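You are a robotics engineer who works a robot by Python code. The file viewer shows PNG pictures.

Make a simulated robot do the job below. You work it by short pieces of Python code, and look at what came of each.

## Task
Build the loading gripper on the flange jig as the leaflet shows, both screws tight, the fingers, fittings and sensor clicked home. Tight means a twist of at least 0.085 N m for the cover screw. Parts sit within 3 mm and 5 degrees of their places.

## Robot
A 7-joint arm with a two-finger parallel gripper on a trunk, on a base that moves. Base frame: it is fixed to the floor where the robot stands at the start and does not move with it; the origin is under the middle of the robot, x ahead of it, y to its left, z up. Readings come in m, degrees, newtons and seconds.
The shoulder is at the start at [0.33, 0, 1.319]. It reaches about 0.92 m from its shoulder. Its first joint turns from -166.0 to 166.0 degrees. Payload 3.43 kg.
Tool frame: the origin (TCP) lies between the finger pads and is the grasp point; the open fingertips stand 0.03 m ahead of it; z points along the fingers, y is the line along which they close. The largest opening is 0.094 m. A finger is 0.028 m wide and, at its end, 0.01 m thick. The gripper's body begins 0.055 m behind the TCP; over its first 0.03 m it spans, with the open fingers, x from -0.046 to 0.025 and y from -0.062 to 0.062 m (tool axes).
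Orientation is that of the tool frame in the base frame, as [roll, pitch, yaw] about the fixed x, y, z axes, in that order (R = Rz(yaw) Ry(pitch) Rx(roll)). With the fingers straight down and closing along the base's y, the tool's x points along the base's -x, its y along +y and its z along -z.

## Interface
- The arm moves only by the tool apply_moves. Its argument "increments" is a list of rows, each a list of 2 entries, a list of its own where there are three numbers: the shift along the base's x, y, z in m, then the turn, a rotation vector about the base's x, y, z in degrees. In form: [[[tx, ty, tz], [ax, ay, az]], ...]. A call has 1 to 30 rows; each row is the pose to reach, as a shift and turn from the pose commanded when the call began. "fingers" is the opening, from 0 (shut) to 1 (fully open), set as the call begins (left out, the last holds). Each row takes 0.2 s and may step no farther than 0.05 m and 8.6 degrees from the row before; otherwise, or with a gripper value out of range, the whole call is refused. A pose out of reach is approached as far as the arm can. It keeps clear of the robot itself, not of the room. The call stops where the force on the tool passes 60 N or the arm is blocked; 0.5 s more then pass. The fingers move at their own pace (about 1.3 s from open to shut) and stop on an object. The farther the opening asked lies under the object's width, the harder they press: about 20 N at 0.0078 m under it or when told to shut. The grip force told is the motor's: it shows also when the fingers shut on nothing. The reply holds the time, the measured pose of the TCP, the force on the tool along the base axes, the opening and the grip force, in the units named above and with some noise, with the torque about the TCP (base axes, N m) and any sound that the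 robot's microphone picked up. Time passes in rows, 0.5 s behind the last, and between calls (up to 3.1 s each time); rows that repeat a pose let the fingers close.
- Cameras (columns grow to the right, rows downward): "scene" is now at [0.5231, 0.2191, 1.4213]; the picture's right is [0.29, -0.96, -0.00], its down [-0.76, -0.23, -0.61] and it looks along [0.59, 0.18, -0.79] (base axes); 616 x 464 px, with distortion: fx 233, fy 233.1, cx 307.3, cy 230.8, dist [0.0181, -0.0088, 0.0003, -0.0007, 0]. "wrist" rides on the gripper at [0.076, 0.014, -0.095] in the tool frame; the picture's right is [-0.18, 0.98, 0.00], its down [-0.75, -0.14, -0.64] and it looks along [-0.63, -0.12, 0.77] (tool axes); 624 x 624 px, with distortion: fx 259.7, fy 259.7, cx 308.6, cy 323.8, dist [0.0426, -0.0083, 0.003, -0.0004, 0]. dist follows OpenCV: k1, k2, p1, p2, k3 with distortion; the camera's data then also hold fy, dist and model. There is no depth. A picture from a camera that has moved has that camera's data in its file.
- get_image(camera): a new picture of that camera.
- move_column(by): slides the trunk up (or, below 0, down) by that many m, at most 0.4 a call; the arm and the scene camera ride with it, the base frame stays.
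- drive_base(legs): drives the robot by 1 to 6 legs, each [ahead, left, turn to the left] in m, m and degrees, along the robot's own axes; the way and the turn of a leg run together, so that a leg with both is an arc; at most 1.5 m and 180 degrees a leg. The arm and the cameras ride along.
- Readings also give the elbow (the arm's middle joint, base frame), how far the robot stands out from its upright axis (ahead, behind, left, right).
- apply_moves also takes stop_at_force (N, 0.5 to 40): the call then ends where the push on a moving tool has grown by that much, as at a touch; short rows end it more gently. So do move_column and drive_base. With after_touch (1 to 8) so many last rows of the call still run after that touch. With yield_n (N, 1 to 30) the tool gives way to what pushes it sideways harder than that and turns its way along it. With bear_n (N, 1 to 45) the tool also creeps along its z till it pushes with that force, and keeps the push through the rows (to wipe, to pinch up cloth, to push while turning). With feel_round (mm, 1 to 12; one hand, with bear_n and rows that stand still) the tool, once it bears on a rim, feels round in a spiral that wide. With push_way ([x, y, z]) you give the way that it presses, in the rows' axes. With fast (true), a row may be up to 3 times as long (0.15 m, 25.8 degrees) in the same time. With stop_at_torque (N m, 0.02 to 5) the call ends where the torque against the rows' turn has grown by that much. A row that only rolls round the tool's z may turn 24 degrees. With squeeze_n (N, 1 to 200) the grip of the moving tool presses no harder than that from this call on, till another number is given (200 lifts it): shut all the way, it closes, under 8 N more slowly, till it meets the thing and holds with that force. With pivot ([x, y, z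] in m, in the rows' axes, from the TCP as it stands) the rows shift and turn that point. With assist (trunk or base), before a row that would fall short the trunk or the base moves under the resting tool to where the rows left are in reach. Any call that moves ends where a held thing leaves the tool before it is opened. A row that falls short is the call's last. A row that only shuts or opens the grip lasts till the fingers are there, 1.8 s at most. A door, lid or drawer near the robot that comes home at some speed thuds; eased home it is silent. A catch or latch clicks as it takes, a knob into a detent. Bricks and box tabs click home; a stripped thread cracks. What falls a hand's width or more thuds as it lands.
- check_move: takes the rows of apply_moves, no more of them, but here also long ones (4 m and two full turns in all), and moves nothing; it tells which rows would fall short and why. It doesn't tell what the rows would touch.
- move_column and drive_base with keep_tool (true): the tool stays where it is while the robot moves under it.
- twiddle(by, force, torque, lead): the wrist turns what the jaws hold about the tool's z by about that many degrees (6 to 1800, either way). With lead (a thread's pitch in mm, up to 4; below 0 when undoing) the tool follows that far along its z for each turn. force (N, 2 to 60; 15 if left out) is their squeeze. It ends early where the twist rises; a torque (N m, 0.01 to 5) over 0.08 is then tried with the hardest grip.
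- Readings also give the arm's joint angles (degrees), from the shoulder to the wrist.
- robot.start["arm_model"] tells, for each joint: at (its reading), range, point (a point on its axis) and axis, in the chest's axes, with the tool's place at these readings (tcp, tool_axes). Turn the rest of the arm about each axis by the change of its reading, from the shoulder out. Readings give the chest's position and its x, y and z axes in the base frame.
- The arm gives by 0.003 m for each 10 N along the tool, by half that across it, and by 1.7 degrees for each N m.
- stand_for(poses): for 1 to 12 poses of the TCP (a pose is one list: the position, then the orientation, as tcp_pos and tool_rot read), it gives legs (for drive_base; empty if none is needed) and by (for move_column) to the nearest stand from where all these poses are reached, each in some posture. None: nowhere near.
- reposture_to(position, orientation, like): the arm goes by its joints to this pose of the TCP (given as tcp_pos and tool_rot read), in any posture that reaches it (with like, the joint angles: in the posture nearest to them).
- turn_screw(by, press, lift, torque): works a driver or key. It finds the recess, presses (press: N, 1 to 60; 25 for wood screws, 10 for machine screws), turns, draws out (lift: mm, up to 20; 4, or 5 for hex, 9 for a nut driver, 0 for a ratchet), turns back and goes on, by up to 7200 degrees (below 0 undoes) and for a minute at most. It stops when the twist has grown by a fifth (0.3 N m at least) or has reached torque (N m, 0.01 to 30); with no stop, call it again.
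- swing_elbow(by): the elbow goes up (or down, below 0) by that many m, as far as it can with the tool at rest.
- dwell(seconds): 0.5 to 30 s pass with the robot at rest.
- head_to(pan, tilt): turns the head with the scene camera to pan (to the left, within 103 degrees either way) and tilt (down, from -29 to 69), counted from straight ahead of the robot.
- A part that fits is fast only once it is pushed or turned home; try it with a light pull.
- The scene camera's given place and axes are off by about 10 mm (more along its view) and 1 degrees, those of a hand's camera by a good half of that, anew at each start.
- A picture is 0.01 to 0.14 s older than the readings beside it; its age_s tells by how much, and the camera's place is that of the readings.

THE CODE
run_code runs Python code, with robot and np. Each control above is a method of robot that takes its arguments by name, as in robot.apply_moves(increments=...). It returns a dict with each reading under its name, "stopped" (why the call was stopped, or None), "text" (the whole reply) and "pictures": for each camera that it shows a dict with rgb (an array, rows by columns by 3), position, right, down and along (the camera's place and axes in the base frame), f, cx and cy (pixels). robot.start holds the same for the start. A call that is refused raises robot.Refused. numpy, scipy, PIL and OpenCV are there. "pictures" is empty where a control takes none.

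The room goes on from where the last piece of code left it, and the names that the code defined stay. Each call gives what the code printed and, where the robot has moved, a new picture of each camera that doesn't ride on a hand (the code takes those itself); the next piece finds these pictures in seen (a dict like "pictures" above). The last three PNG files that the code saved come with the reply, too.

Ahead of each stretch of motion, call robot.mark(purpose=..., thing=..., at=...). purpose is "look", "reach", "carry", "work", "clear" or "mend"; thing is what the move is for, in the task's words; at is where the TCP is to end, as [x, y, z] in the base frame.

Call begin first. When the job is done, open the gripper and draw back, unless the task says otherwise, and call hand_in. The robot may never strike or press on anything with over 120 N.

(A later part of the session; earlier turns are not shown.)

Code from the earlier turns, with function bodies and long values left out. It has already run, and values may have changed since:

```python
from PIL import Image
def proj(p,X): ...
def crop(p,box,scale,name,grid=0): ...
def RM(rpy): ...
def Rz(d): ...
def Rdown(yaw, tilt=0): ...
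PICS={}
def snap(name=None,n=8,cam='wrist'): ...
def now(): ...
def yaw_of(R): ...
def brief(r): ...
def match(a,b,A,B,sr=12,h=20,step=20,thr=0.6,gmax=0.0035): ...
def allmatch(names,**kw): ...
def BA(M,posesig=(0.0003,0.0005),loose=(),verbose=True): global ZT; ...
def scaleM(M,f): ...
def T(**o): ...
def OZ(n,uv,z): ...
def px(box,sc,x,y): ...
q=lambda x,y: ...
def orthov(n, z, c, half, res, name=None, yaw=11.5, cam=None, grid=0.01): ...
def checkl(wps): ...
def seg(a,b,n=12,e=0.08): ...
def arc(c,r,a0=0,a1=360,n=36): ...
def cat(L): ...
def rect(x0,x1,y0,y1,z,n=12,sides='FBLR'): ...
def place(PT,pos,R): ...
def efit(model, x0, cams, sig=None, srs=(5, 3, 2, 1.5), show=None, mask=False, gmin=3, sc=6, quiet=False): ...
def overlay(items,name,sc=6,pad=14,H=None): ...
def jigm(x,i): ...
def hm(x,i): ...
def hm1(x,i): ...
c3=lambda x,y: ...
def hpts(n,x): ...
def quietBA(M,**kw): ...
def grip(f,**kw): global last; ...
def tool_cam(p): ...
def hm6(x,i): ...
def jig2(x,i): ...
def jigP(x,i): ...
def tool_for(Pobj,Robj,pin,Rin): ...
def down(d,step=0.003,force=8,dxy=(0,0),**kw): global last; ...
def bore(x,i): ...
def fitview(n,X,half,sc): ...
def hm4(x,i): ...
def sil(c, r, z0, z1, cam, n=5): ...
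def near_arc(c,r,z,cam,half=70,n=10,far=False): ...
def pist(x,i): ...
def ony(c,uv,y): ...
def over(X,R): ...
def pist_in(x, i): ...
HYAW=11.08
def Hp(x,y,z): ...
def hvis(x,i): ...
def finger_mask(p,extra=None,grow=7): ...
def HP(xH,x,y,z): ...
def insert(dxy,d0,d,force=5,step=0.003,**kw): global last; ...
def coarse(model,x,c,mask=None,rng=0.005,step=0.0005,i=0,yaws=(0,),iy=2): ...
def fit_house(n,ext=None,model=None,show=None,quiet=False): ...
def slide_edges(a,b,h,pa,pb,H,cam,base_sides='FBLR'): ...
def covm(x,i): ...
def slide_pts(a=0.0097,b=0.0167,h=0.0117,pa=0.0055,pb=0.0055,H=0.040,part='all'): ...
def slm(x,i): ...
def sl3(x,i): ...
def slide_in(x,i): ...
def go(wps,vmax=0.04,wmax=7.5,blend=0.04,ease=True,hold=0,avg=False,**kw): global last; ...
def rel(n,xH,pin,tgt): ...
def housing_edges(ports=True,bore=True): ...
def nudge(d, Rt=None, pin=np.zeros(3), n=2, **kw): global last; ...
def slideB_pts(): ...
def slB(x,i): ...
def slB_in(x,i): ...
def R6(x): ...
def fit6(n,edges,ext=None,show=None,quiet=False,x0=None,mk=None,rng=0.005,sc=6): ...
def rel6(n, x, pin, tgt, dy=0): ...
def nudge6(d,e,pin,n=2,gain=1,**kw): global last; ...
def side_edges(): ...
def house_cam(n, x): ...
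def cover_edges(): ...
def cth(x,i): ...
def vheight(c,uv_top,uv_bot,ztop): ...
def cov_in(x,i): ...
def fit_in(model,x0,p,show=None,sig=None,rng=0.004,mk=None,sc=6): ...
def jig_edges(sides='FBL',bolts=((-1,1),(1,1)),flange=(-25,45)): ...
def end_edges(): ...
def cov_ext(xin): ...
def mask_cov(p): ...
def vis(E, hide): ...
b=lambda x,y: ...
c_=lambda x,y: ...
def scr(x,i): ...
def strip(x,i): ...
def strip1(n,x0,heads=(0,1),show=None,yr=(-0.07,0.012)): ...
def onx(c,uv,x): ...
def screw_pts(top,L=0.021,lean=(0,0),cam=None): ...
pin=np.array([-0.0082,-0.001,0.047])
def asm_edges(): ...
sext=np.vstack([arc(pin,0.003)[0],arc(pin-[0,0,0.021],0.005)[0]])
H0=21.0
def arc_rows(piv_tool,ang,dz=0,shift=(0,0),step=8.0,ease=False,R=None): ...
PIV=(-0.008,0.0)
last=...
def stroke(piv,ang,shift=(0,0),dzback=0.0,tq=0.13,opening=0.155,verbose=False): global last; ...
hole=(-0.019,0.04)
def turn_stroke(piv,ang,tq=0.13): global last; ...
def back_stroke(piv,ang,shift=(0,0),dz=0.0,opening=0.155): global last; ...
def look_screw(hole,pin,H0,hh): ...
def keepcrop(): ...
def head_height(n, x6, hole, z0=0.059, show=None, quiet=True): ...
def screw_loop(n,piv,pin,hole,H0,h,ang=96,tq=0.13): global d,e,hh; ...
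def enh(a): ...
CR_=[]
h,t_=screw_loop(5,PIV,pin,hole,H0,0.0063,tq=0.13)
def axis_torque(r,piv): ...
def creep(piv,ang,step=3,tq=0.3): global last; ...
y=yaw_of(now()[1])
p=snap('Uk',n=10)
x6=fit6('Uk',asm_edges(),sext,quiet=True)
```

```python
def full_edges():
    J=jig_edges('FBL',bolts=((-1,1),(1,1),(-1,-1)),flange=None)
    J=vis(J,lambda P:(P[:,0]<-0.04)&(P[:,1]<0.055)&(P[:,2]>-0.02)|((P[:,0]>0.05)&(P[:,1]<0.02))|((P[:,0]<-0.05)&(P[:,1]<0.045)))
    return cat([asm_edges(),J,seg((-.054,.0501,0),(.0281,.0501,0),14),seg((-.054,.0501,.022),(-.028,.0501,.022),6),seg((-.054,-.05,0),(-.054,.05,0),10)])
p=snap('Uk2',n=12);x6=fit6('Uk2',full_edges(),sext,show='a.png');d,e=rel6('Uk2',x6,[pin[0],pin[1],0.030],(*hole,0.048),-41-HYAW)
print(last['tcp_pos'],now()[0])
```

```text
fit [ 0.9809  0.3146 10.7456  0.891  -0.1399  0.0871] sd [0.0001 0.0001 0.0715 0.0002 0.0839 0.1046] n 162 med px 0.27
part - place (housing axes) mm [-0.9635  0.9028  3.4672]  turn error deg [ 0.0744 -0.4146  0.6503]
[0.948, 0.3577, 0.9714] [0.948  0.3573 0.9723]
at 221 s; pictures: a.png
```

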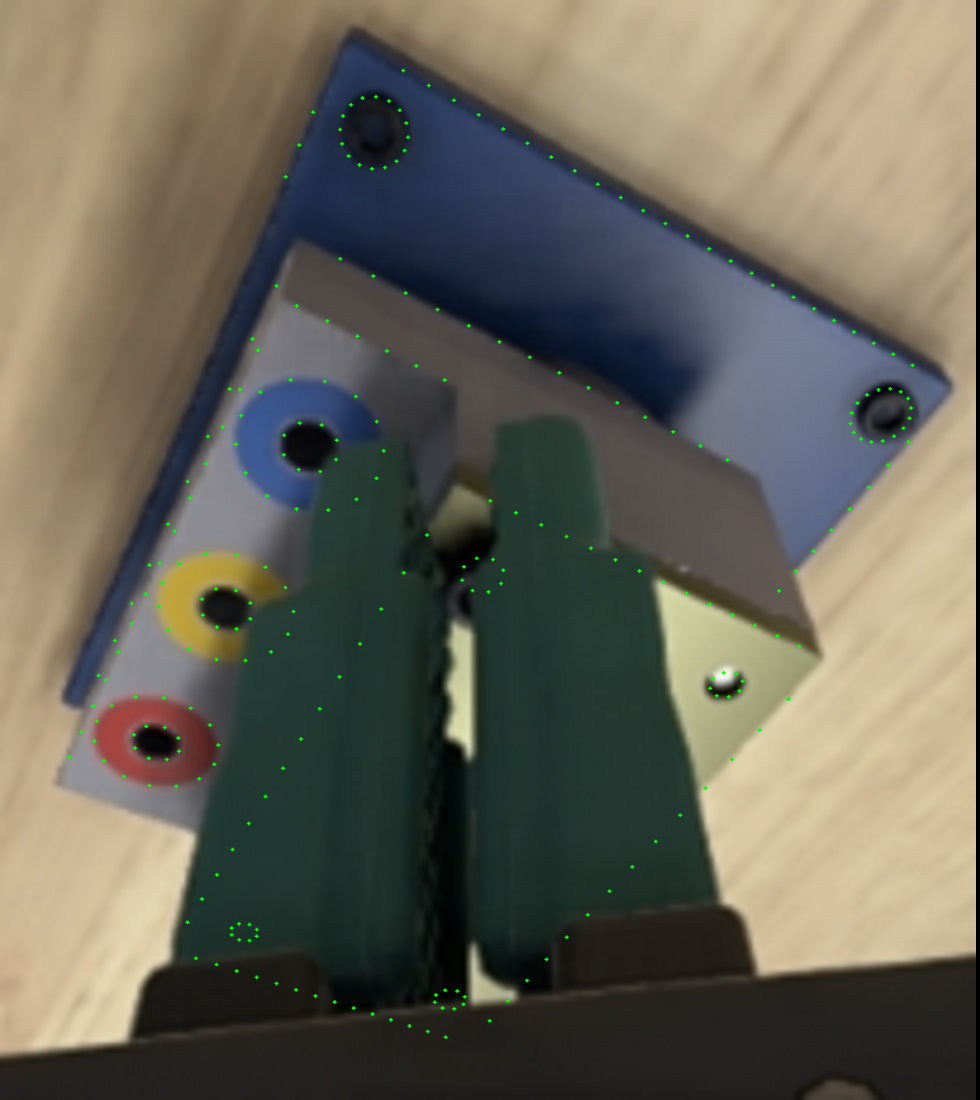

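```python
y=yaw_of(now()[1])
back_stroke(PIV,-28-y,dz=-0.0022,shift=(0.0005,-0.0005))
p=snap('Uk',n=10);x6=fit6('Uk',full_edges(),sext,quiet=True);d,e=rel6('Uk',x6,[pin[0],pin[1],0.030],(*hole,0.048),-28-HYAW);print(last['force'],last['tcp_pos'])
grip(0.0)
for k in range(4):
    creep(PIV,11,step=5.5,tq=0.35)
```

```text
part - place (housing axes) mm [-0.1372 -0.6923  1.016 ]  turn error deg [ 0.0409 -0.374  -0.2072]
[-0.4, 0.2, 0.5] [0.9481, 0.3548, 0.9705]
{'time_s': 222.8, 'tcp_pos': [0.9484, 0.3552, 0.9702], 'tool_rot': [179.7, 0.3, 151.6], 'force': [0.2, 0.7, -0.9], 'ft_torque': [0.01, -0.04, 0.01], 'finger_gap': 0.0086, 'grip_force': 19.7, 'joint angles': [-29.5, 77.9, 112.8, 130.5, -65.4, -81.4, -64.8], 'stopped': None}
  >> mean force: [-0.01, 0.34, 0.17]
  >> joints allow a turn about the tool's z of: [260.0, -130.0]
 turned 10.9 F [1.8, -0.4, 1.1] T [0.02, -0.09, 0.06] about screw 0.053 gap 0.0088 None []
 turned 10.8 F [1.2, 2.3, 2.4] T [0.02, -0.03, 0.09] about screw 0.071 gap 0.0089 None []
 turned 11.1 F [1.1, 1.0, 2.1] T [-0.03, -0.03, 0.02] about screw 0.008 gap 0.0088 None []
 turned 11.1 F [0.2, 1.0, 0.1] T [0.09, 0.02, 0.0] about screw -0.004 gap 0.0088 None []
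at 226 s; pictures: scene
```

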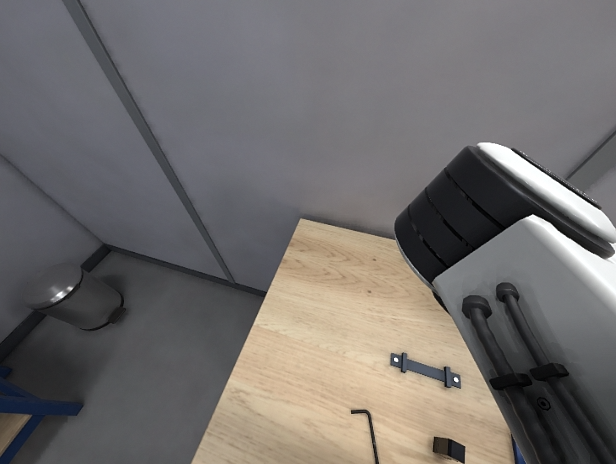

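```python
y=yaw_of(now()[1])
back_stroke(PIV,H0-y,dz=0.0003)
hh,d,e=look_screw(hole,pin,H0,0.054)
crop(enh(snap('Uk',n=16)['rgb']),(290,275,335,320),16,'a.png',10)
grip(0.0)
y0=yaw_of(now()[1])
last=robot.apply_moves(increments=arc_rows(PIV,-90,step=7.5),stop_at_torque=0.14)
print(y0-yaw_of(now()[1]),last['force'],last['ft_torque'],axis_torque(last,PIV),last['finger_gap'],last['stopped'])
```

```text
t 228 head top 6.60  tips 2.37  off [ 0.74 -0.34] yaw 0.2 F [-0.5, -0.4, 0.0]
{'time_s': 228.9, 'tcp_pos': [0.9488, 0.3493, 0.9692], 'tool_rot': [-179.9, 0.3, -158.9], 'force': [-0.1, 1.0, -0.2], 'ft_torque': [0.05, 0.04, 0.04], 'finger_gap': 0.0086, 'grip_force': 20.3, 'joint angles': [-32.7, 68.9, 107.4, 130.6, -62.7, -91.3, -109.7], 'stopped': None}
  >> mean force: [0.11, 0.36, 0.54]
  >> joints allow a turn about the tool's z of: [310.0, -80.0]
90.18341265667323 [-1.7, -0.4, 1.4] [-0.03, -0.01, 0.05] 0.0638429441219409 0.0086 None
at 233 s; pictures: scene, a.png
```

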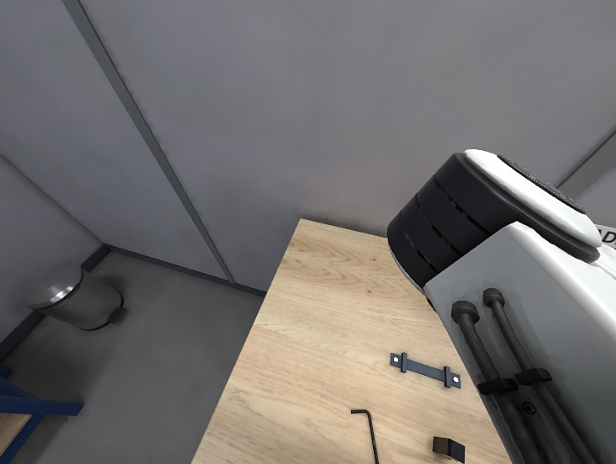

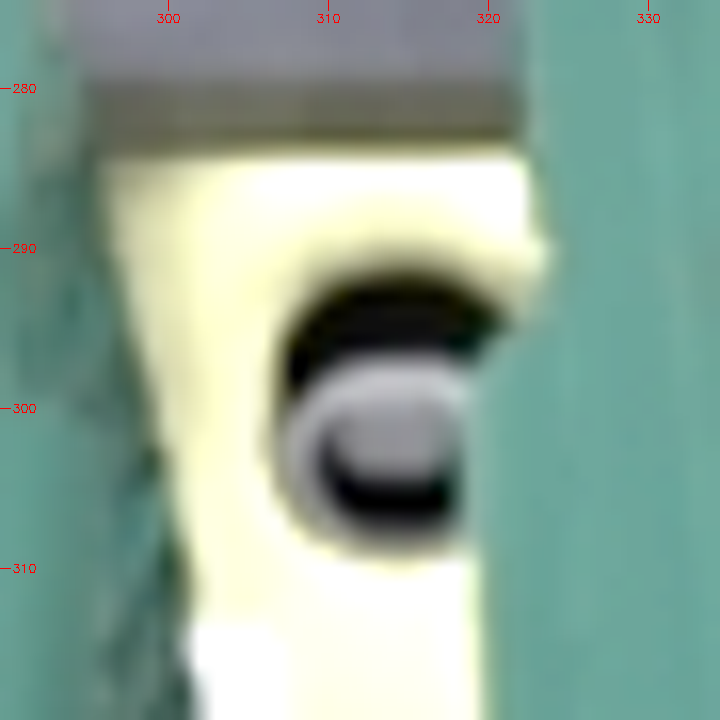

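```python
P,R=now();y=yaw_of(R);Ht=5.0
sh=(Rz(Ht)@np.array([0.0058-0.0005,0,0]))[:2]
rows=[[[0,0,0],[0,0,0]]]+arc_rows(PIV,Ht-y,dz=-0.0005,step=11)
lastrow=rows[-1];rows.append([(np.array(lastrow[0])+[sh[0],sh[1],0]).tolist(),lastrow[1]])
last=robot.apply_moves(increments=rows,fingers=0.155);brief(last)
PIV2=(-0.0022,0.0);pin2=np.array([-0.0024,-0.001,0.030])
p=snap('Uk',n=10);x6=fit6('Uk',asm_edges(),sext,quiet=True);d,e=rel6('Uk',x6,pin2,(*hole,0.048),Ht-HYAW)
print('head top',(head_height('Uk',x6,hole,0.054)-0.048)*1e3)
crop(enh(snap('Uk',n=16)['rgb']),(280,265,345,320),14,'a.png',10)
```

```text
{'time_s': 235.8, 'tcp_pos': [0.9539, 0.3505, 0.9691], 'tool_rot': [180.0, 0.2, -174.9], 'force': [-0.1, 0.0, 0.1], 'ft_torque': [-0.02, 0.02, 0.0], 'finger_gap': 0.0149, 'grip_force': 0.0, 'joint angles': [-31.6, 72.5, 108.9, 130.1, -64.3, -87.6, -94.8], 'stopped': None}
  >> joints allow a turn about the tool's z of: [290.0, -90.0]
part - place (housing axes) mm [-1.1701 -0.3955  1.5993]  turn error deg [0.2882 0.167  0.491 ]
head top 7.20000000000015
at 236 s; pictures: scene, a.png
```

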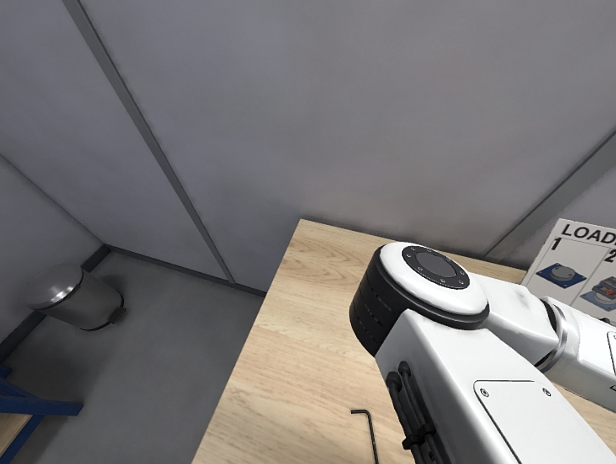

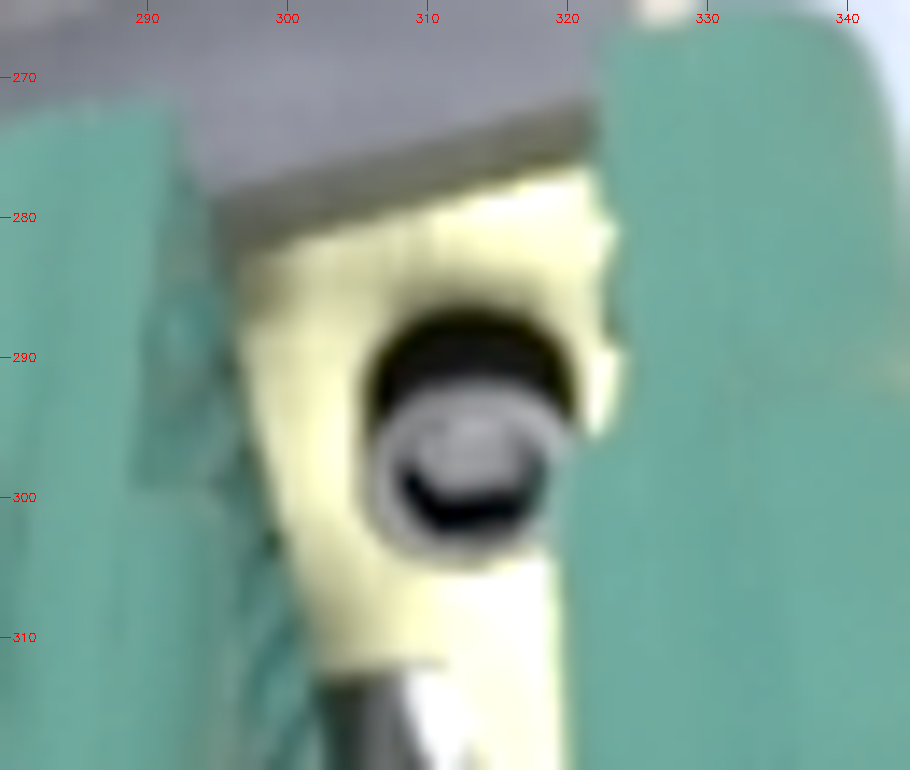

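```python
PIV2=(-0.0034,0.0)
grip(0.0)
y0=yaw_of(now()[1])
last=robot.apply_moves(increments=arc_rows(PIV2,-60,step=6),stop_at_torque=0.11)
done=y0-yaw_of(now()[1]);print(done,last['force'],last['ft_torque'],axis_torque(last,PIV2),last['finger_gap'],last['stopped'])
while done<54:
    creep(PIV2,6,step=6,tq=0.4);done+=6
```

```text
{'time_s': 237.1, 'tcp_pos': [0.9516, 0.3504, 0.9698], 'tool_rot': [179.9, 0.2, -174.9], 'force': [-2.4, 3.1, 3.8], 'ft_torque': [0.06, 0.04, 0.0], 'finger_gap': 0.0089, 'grip_force': 19.6, 'joint angles': [-31.6, 72.5, 108.8, 130.1, -64.5, -87.7, -94.8], 'stopped': None}
  >> mean force: [-0.49, 0.9, 0.32]
  >> joints allow a turn about the tool's z of: [290.0, -90.0]
59.91522220373686 [0.5, 1.2, 1.0] [0.02, -0.01, 0.07] 0.06625910098814927 0.0089 None
at 241 s; pictures: scene
```

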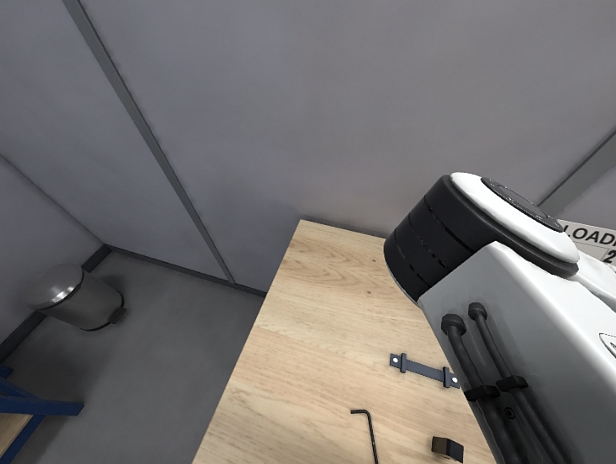

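```python
y=yaw_of(now()[1]);back_stroke(PIV2,5-y)
p=snap('Uk',n=16);x6=fit6('Uk',asm_edges(),sext,quiet=True);d,e=rel6('Uk',x6,[-0.0036,-0.001,0.03],(*hole,0.048),5-HYAW)
print('head top',(head_height('Uk',x6,hole,0.054)-0.048)*1e3)
crop(enh(p['rgb']),(280,265,345,320),14,'a.png',10)
grip(0.0)
for k in range(10): creep(PIV2,6,step=6,tq=0.4)
```

```text
part - place (housing axes) mm [ 1.7883 -0.8333  0.5572]  turn error deg [0.0868 0.3317 0.1283]
head top 7.3000000000001535
{'time_s': 243.4, 'tcp_pos': [0.956, 0.3514, 0.9675], 'tool_rot': [179.9, 0.3, -175.1], 'force': [-0.1, 3.0, 1.2], 'ft_torque': [0.06, 0.0, 0.01], 'finger_gap': 0.0091, 'grip_force': 19.9, 'joint angles': [-31.5, 72.8, 109.1, 129.8, -64.3, -87.2, -94.5], 'stopped': None}
  >> mean force: [-0.03, 0.71, 1.41]
  >> joints allow a turn about the tool's z of: [290.0, -100.0]
 turned 6.0 F [-0.9, 4.3, -0.2] T [0.0, 0.09, 0.05] about screw 0.035 gap 0.0091 None []
 turned 6.4 F [0.9, 2.9, 1.1] T [0.05, -0.03, 0.01] about screw -0.000 gap 0.009 None []
 turned 5.9 F [-0.3, 1.7, 2.1] T [0.01, 0.0, 0.07] about screw 0.065 gap 0.0086 None []
 turned 5.9 F [2.2, 3.7, 2.9] T [-0.04, 0.01, 0.09] about screw 0.076 gap 0.0085 None []
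 turned 5.7 F [2.0, -0.8, 1.3] T [-0.02, -0.05, 0.0] about screw -0.000 gap 0.0084 None []
 turned 6.4 F [2.8, 2.7, 1.6] T [-0.01, -0.01, 0.12] about screw 0.107 gap 0.0086 None []
 turned 5.8 F [0.0, 0.5, 0.8] T [-0.01, -0.05, 0.08] about screw 0.079 gap 0.0089 None []
 turned 6.0 F [1.1, -0.8, 0.3] T [-0.05, -0.01, 0.07] about screw 0.069 gap 0.009 None []
 turned 6.1 F [0.9, 0.2, 2.2] T [0.02, -0.01, 0.06] about screw 0.057 gap 0.009 None []
 turned 6.0 F [-1.7, -0.6, 0.4] T [-0.03, 0.07, 0.01] about screw 0.016 gap 0.0091 None []
at 249 s; pictures: scene, a.png
```

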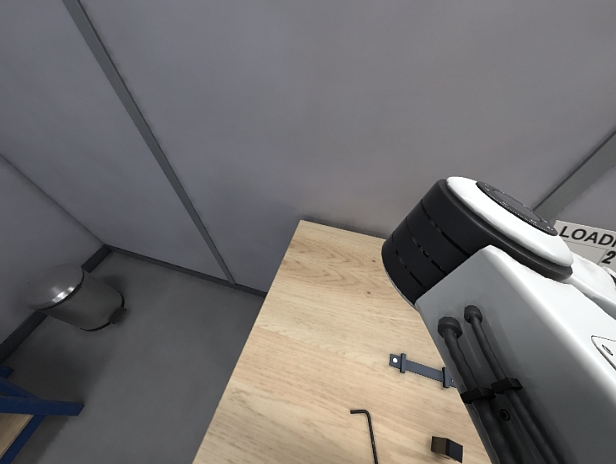

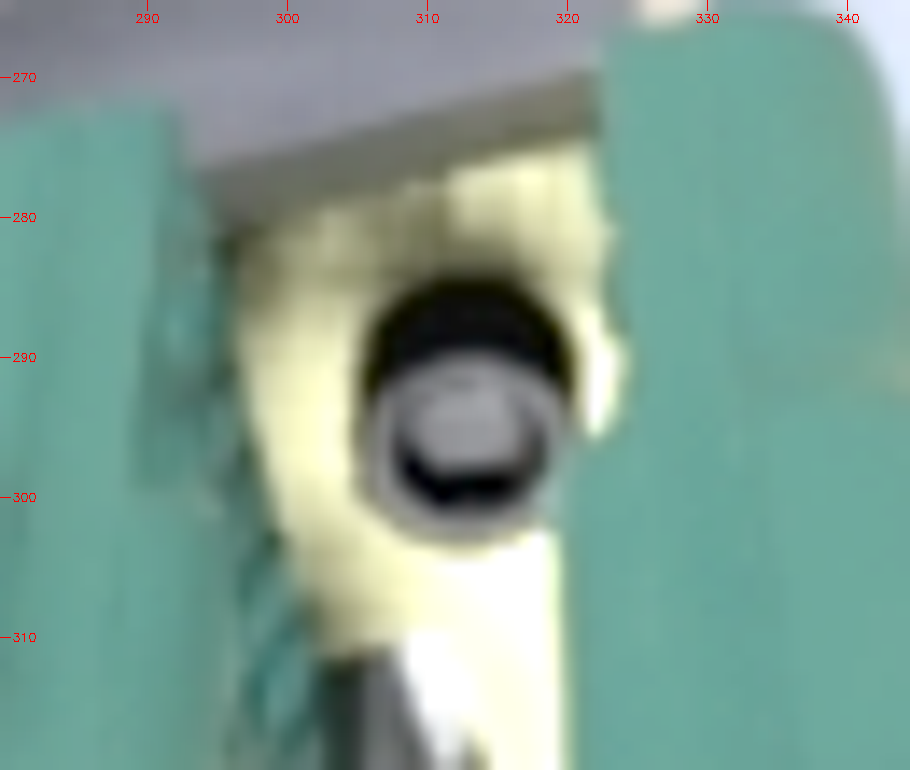

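```python
PIV3=(-0.002,0.0)
y=yaw_of(now()[1]);back_stroke(PIV3,-22-y,dz=0.0003)
p=snap('Uk',n=12);x6=fit6('Uk',full_edges(),sext,quiet=True);d,e=rel6('Uk',x6,[-0.002,-0.001,0.03],(*hole,0.048),-22-HYAW)
print(last['force'],last['ft_torque'])
```

```text
part - place (housing axes) mm [ 0.9098  1.0482 -0.678 ]  turn error deg [-1.0925 -0.7172  0.3119]
[0.3, 0.3, -0.3] [-0.04, 0.01, -0.02]
at 251 s; pictures: scene
```

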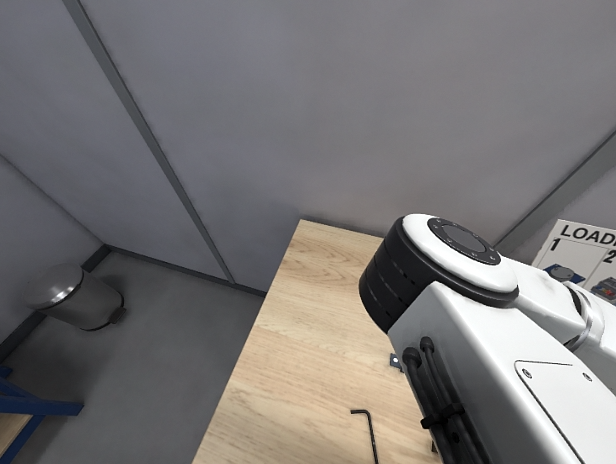

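```python
x6=fit6('Uk',asm_edges(),sext,show='b.png');d,e=rel6('Uk',x6,[-0.002,-0.001,0.03],(*hole,0.048),-22-HYAW)
crop(enh(PICS['Uk']['rgb']),(280,265,345,320),14,'a.png',10)
tc=tool_cam(PICS['Uk'])
for x_ in(-0.004,-0.002,0): print(x_,proj(tc,[x_,-0.001,0.0255]))
print(now()[0],last['tcp_pos'])
```

```text
fit [ 0.9815  0.3134 10.8593  0.89   -0.1915 -0.6926] sd [0.0001 0.0002 0.084  0.0002 0.2058 0.1884] n 108 med px 0.1
part - place (housing axes) mm [0.808  1.4136 1.4497]  turn error deg [0.0623 0.3968 0.5283]
-0.004 [[312.102  299.3752]]
-0.002 [[311.5024 296.4794]]
0 [[310.8923 293.5333]]
[0.9536 0.3525 0.969 ] [0.9552, 0.3533, 0.9687]
at 251 s; pictures: b.png, a.png
```

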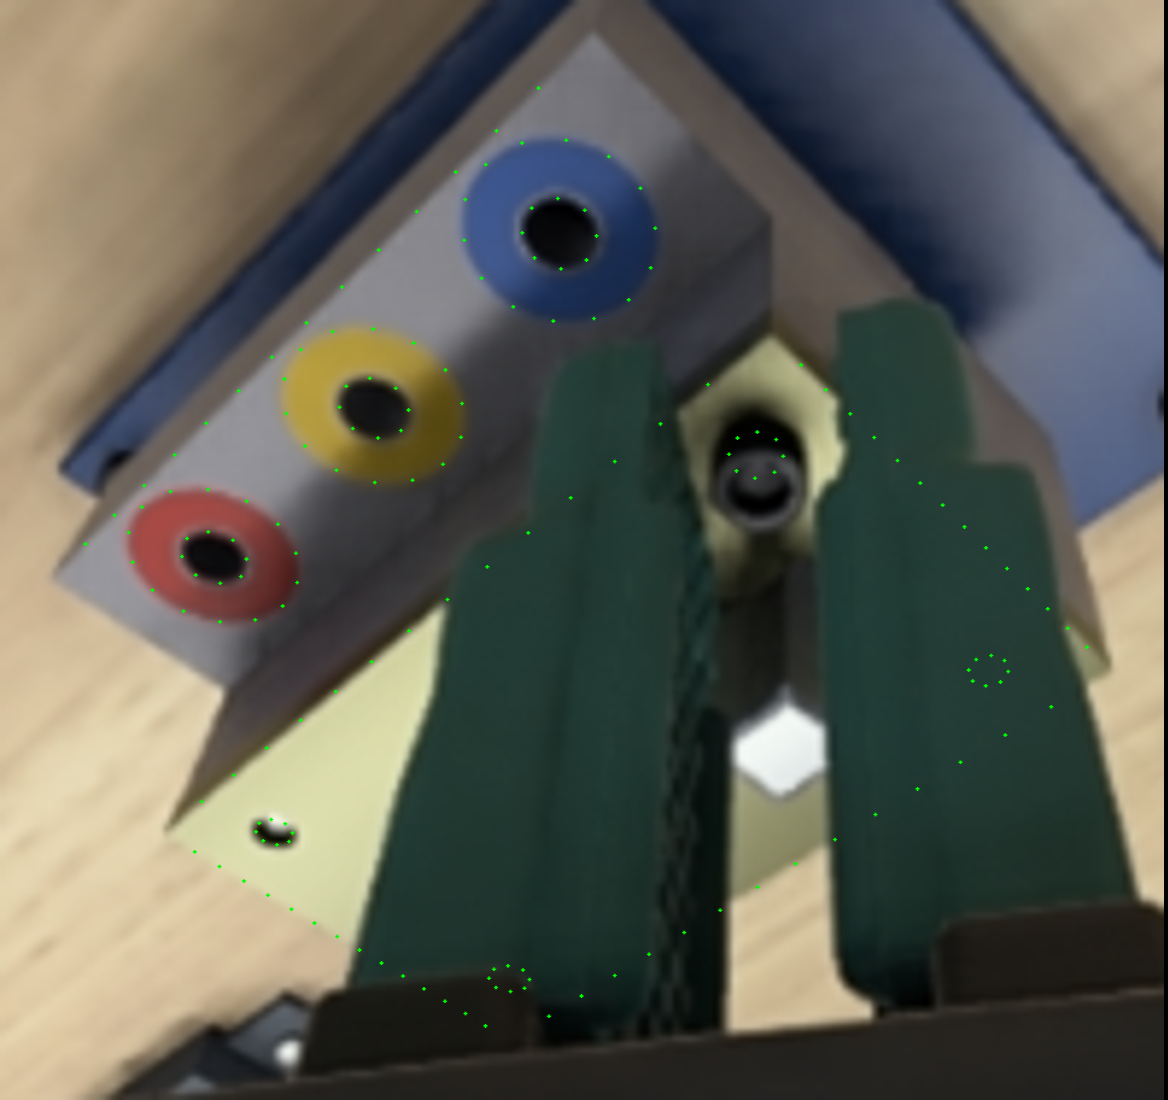

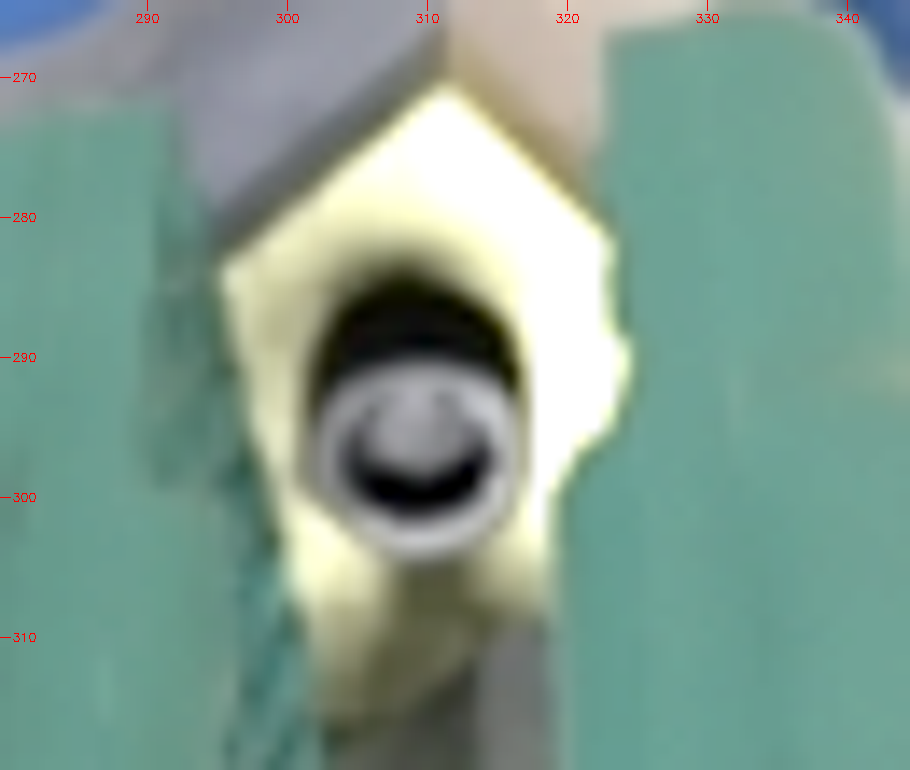

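```python
P,R=now();nudge(R@np.array([0,-0.0014,0]),n=1)
y0=yaw_of(now()[1])
last=robot.twiddle(by=20,force=60,torque=0.15,lead=0.8);print(last['text']);print(y0,yaw_of(now()[1]))
p=snap('Uk',n=12);crop(enh(p['rgb']),(270,255,355,335),11,'a.png',10)
```

```text
{'time_s': 251.7, 'tcp_pos': [0.9534, 0.3528, 0.9683], 'tool_rot': [-180.0, 0.4, 158.3], 'force': [-0.7, -1.0, 0.6], 'ft_torque': [-0.01, -0.02, 0.01], 'finger_gap': 0.0152, 'grip_force': 0.0, 'joint angles': [-29.7, 77.3, 111.7, 129.9, -65.8, -82.0, -70.4], 'stopped': None}
  >> joints allow a turn about the tool's z of: [270.0, -120.0]
time_s: 256.4
tcp_pos: [0.9534, 0.3525, 0.9685]
tool_rot: [179.7, 0.3, 138.1]
force: [-0.2, -0.3, -0.3]
mean force: [0.33, 0.9, -0.2]
ft_torque: [0.0, 0.05, -0.05]
finger_gap: 0.0159
grip_force: 0.1
joint angles: [-29.4, 77.5, 111.8, 129.9, -65.9, -82.0, -50.6]
elbow: [0.9962, 0.6737, 1.2376]
trunk travel left (down, up): [-0.524, 0.086]
robot x, y, heading: [0.3808, 0.3938, 12.4]
stands out: [0.735, 0.45, 0.318, 0.333]
chest position: [0.7043, 0.4624, 1.3304]
chest axes: [[0.9775, 0.2108, -0.0002], [-0.2108, 0.9775, 0.0], [0.0002, 0.0001, 1.0]]
head pan, tilt: [16.6, 52.1]
fingers rolled: 20.0
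strokes: 1
-21.73593656420584 -41.88812741352987
at 256 s; pictures: scene, a.png
```

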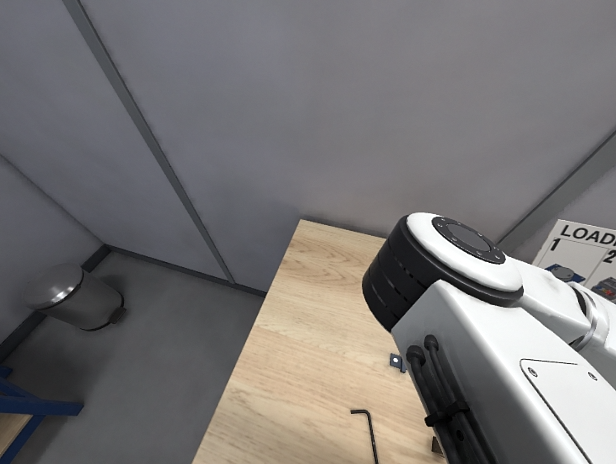

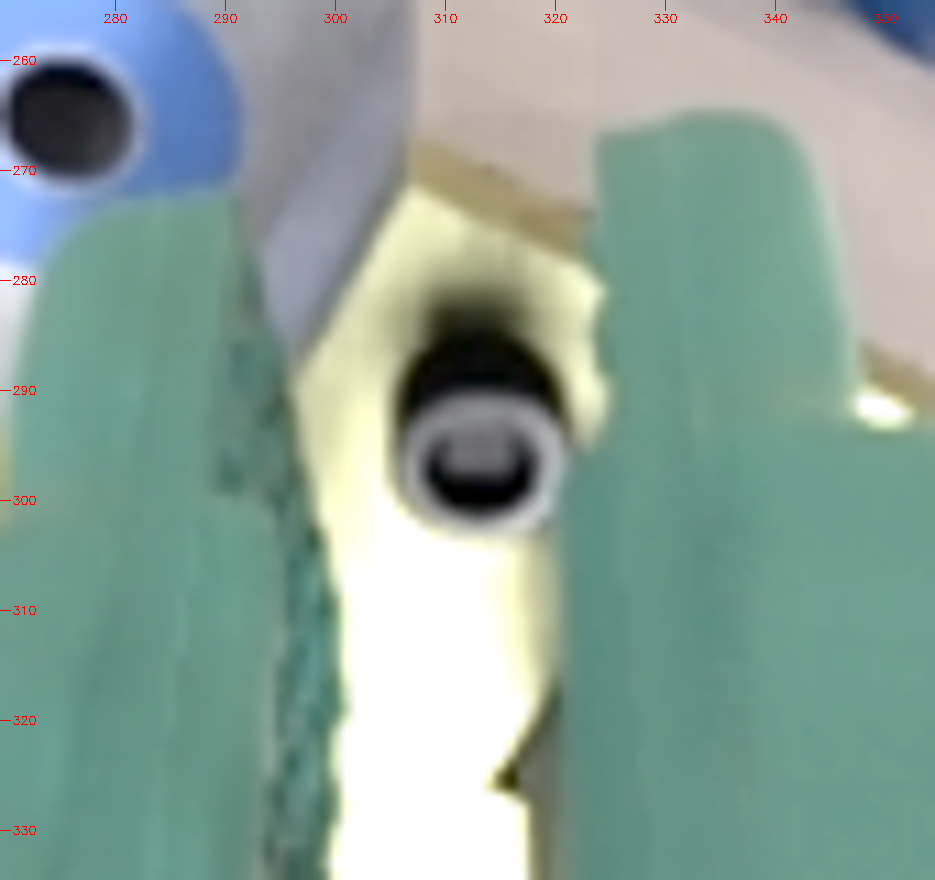

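```python
y=yaw_of(now()[1]);back_stroke((-0.0015,0),-21-y)
grip(0.0)
y0=yaw_of(now()[1])
last=robot.apply_moves(increments=[[[0,0,0],[0,0,-23.5]]],stop_at_torque=0.13)
print(y0-yaw_of(now()[1]),last['force'],last['ft_torque'],last['finger_gap'],last['stopped'])
```

```text
{'time_s': 259.1, 'tcp_pos': [0.9528, 0.352, 0.9714], 'tool_rot': [179.9, 0.2, 158.8], 'force': [-0.2, -2.8, 4.8], 'ft_torque': [-0.07, 0.01, -0.05], 'finger_gap': 0.0079, 'grip_force': 20.4, 'joint angles': [-31.6, 73.3, 109.4, 129.9, -64.6, -86.6, -68.6], 'stopped': None}
  >> mean force: [-0.26, -0.45, 0.37]
  >> joints allow a turn about the tool's z of: [270.0, -120.0]
19.825995118098728 [0.1, 0.4, 1.2] [-0.01, 0.03, 0.0] 0.0079 stopped in row 1: the torque grew by the amount asked; the commanded pose is now the measured one
at 260 s; pictures: scene
```

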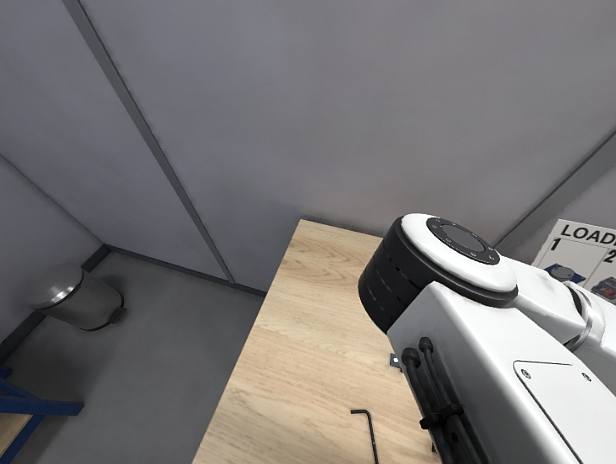

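```python
P,R=now();print(yaw_of(R))
sh=R@np.array([0.004,0,0]);sh[2]=-0.0006
last=robot.apply_moves(increments=[[[0,0,0],[0,0,0]],[sh.tolist(),[0,0,2.0]]],fingers=0.155)
p=snap('Uk',n=10);x6=fit6('Uk',asm_edges(),sext,quiet=True);d,e=rel6('Uk',x6,[-0.0055,-0.001,0.03],(*hole,0.048),-39-HYAW)
crop(enh(p['rgb']),(270,255,355,335),11,'a.png',10)
grip(0.0)
def flick(piv,ang=24,tq=0.15):
    global last
    y0=yaw_of(now()[1])
    last=robot.apply_moves(increments=arc_rows(piv,-ang,step=25),stop_at_torque=tq,fast=True)
    print('flick %.1f'%((y0-yaw_of(now()[1])+180)%360-180),last['force'],last['ft_torque'],'gap',last['finger_gap'],last['stopped'],[l for l in last['text'].split('\n') if 'sound' in l or 'heard' in l])
flick((-0.0053,0))
```

```text
-41.01137120548338
part - place (housing axes) mm [-0.7379  0.6831  2.0558]  turn error deg [-0.2553 -0.2722 -0.0429]
{'time_s': 262.2, 'tcp_pos': [0.9519, 0.356, 0.9707], 'tool_rot': [-180.0, 0.4, 141.1], 'force': [-0.9, 0.6, 1.2], 'ft_torque': [0.03, -0.02, 0.03], 'finger_gap': 0.008, 'grip_force': 19.9, 'joint angles': [-30.6, 77.0, 111.5, 130.7, -65.7, -82.6, -53.0], 'stopped': None}
  >> mean force: [-0.02, 0.15, 0.37]
  >> joints allow a turn about the tool's z of: [250.0, -140.0]
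flick 24.2 [-0.2, -1.8, 0.3] [0.01, -0.03, 0.03] gap 0.0088 None []
at 263 s; pictures: scene, a.png
```

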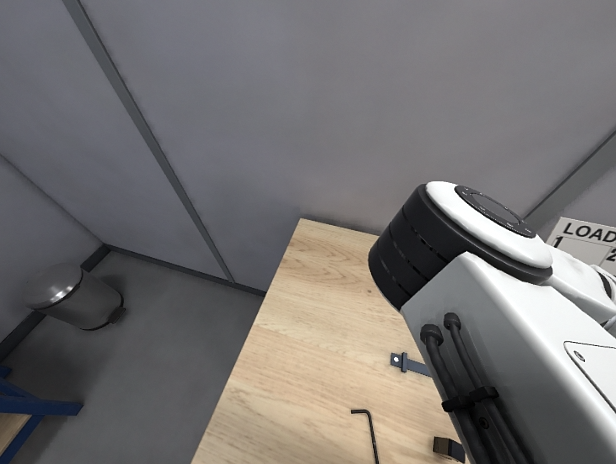

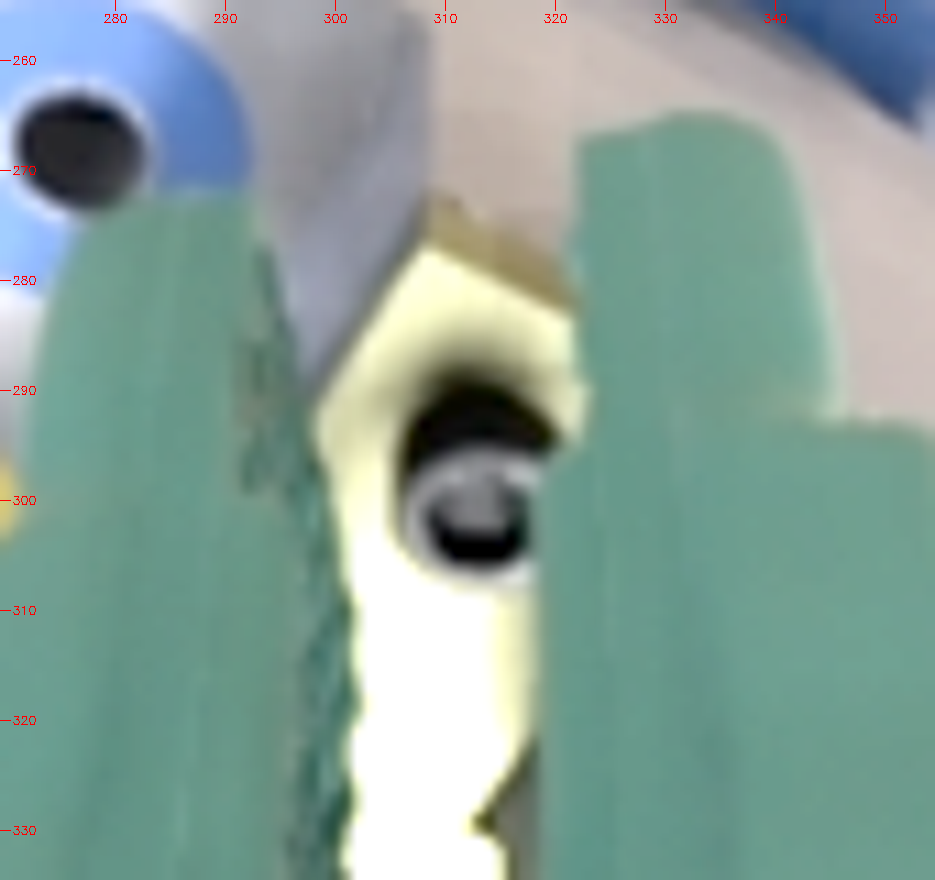

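```python
P,R=now()
robot.mark(purpose='clear',thing='first cover screw',at=(P+[0,0,0.035]).tolist())
last=robot.apply_moves(increments=[[[0,0,0],[0,0,0]],[[0,0,0.008],[0,0,0]],[[0,0,0.022],[0,0,0]],[[0,0,0.035],[0,0,0]]],fingers=0.17);brief(last)
p=snap('V0',n=14);crop(p,(200,150,440,380),5,'b.png')
Rs=Rdown(21);SP=np.array([0.008,-0.0009,0.0]);P,R=now()
S2pos=np.array([1.0866,0.0893,0.8855])
tg=np.array([S2pos[0],S2pos[1],0.93])-Rs@SP
robot.mark(purpose='reach',thing='second cover screw',at=(tg-[0,0,0.02]).tolist())
go([(np.array([1.02,0.22,1.008]),Rdown(-15)),(tg+[-0.004,0.012,0.03],Rdown(17)),(tg,Rs)],blend=0.06,fingers=0.22,avg=True)
p=snap('V1',n=14)
x,hd=strip1('V1',[1.0793,0.1285,11.17,0.8603],heads=(1,),show='a.png',yr=(-0.065,0.012))
```

```text
{'time_s': 264.6, 'tcp_pos': [0.9531, 0.3568, 1.0057], 'tool_rot': [-179.9, 0.4, 117.3], 'force': [-0.5, 0.2, 0.2], 'ft_torque': [0.02, 0.04, -0.03], 'finger_gap': 0.0155, 'grip_force': 0.0, 'joint angles': [-29.2, 84.8, 108.9, 133.0, -72.9, -79.6, -31.4], 'stopped': None}
  >> joints allow a turn about the tool's z of: [210.0, -160.0]
{'time_s': 267.7, 'tcp_pos': [1.0924, 0.0931, 0.9305], 'tool_rot': [180.0, -0.1, -159.1], 'force': [0.8, -0.5, 0.5], 'ft_torque': [0.01, -0.01, 0.01], 'finger_gap': 0.0207, 'grip_force': 0.0, 'joint angles': [13.7, 69.4, 92.5, 73.7, -70.9, -82.1, -97.9], 'stopped': None}
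  >> joints allow a turn about the tool's z of: [270.0, -80.0]
  at [1.0924 0.0925 0.929 ] err mm [-1.3623 -0.5149 -1.0428] rot err [ 0.0224  0.1828 -0.0657]
fit [ 1.0797  0.1286 11.1397  0.8603 -0.0005  0.     -0.0003  0.    ] sd [0.0002 0.0003 0.0954 0.0003 0.0005 0.0003 0.0001 0.0003] n 77 med px 0.1
head tops in tool mm [[ 5.8892 -1.161  43.9882]]
at 268 s; pictures: scene, b.png, a.png
```

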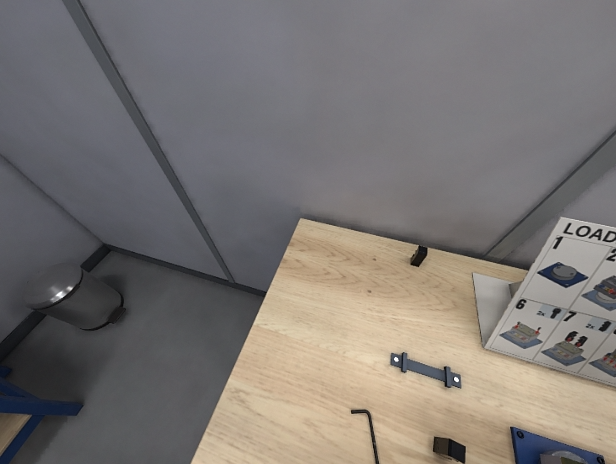

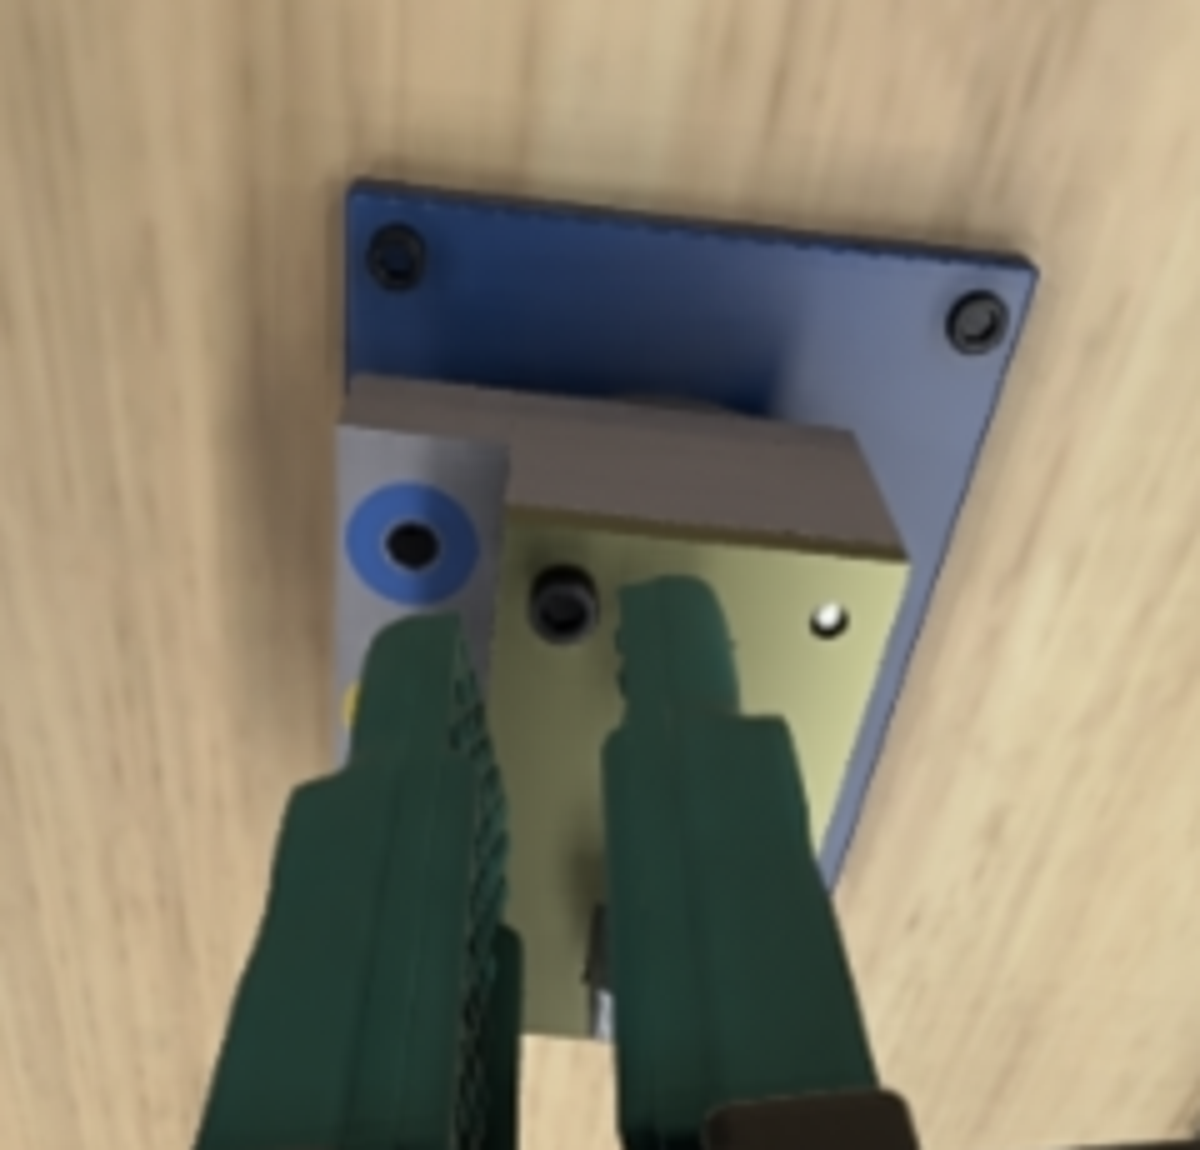

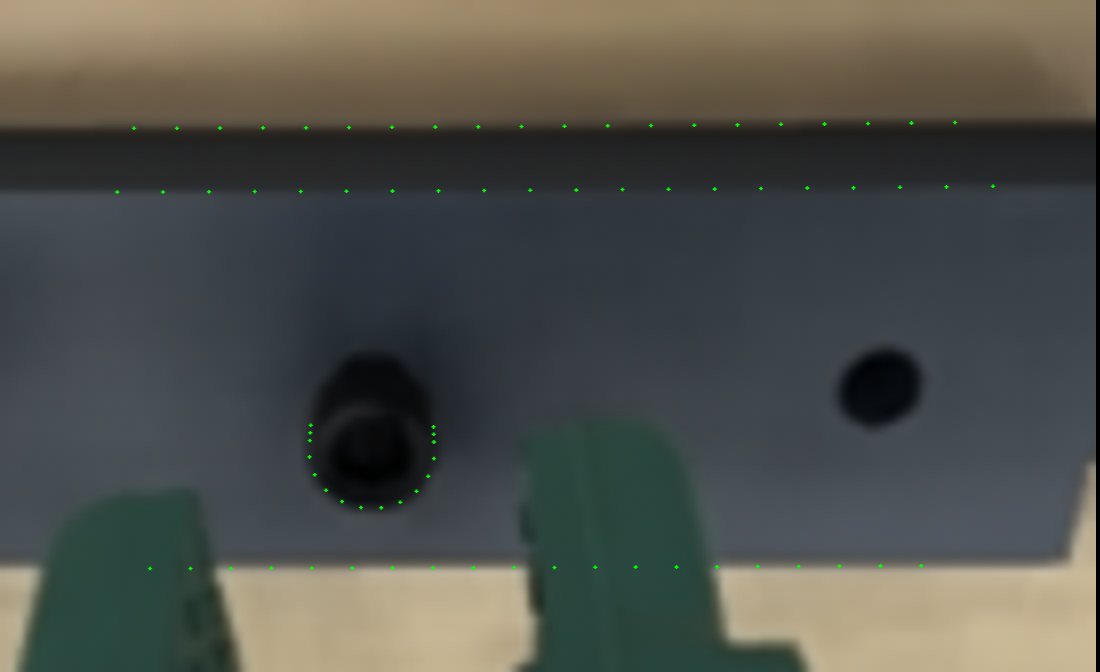

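```python
P,R=now();want=np.array([0.0077,-0.0009,0.0252])
go([(P+R@(hd[0]-want),Rs)],vmax=0.02)
p=snap('V2',n=14)
x,hd=strip1('V2',x,heads=(1,),show='a.png',yr=(-0.065,0.012))
```

```text
{'time_s': 268.6, 'tcp_pos': [1.0943, 0.0947, 0.9086], 'tool_rot': [179.9, 0.3, -159.2], 'force': [0.9, -0.2, 1.4], 'ft_torque': [0.01, 0.01, 0.0], 'finger_gap': 0.0207, 'grip_force': 0.0, 'joint angles': [14.2, 67.8, 93.1, 72.0, -69.3, -80.6, -97.2], 'stopped': None}
  >> joints allow a turn about the tool's z of: [270.0, -80.0]
  at [1.0928 0.093  0.9096] err mm [-1.274   0.0503 -0.5227] rot err [ 0.1087 -0.3141 -0.2006]
fit [ 1.0801  0.1291 11.0795  0.8609 -0.0005 -0.     -0.0001  0.    ] sd [0.0002 0.0003 0.1064 0.0003 0.0005 0.0003 0.0001 0.0003] n 68 med px 0.09
head tops in tool mm [[ 6.0543 -1.054  24.0521]]
at 269 s; pictures: scene, a.png
```

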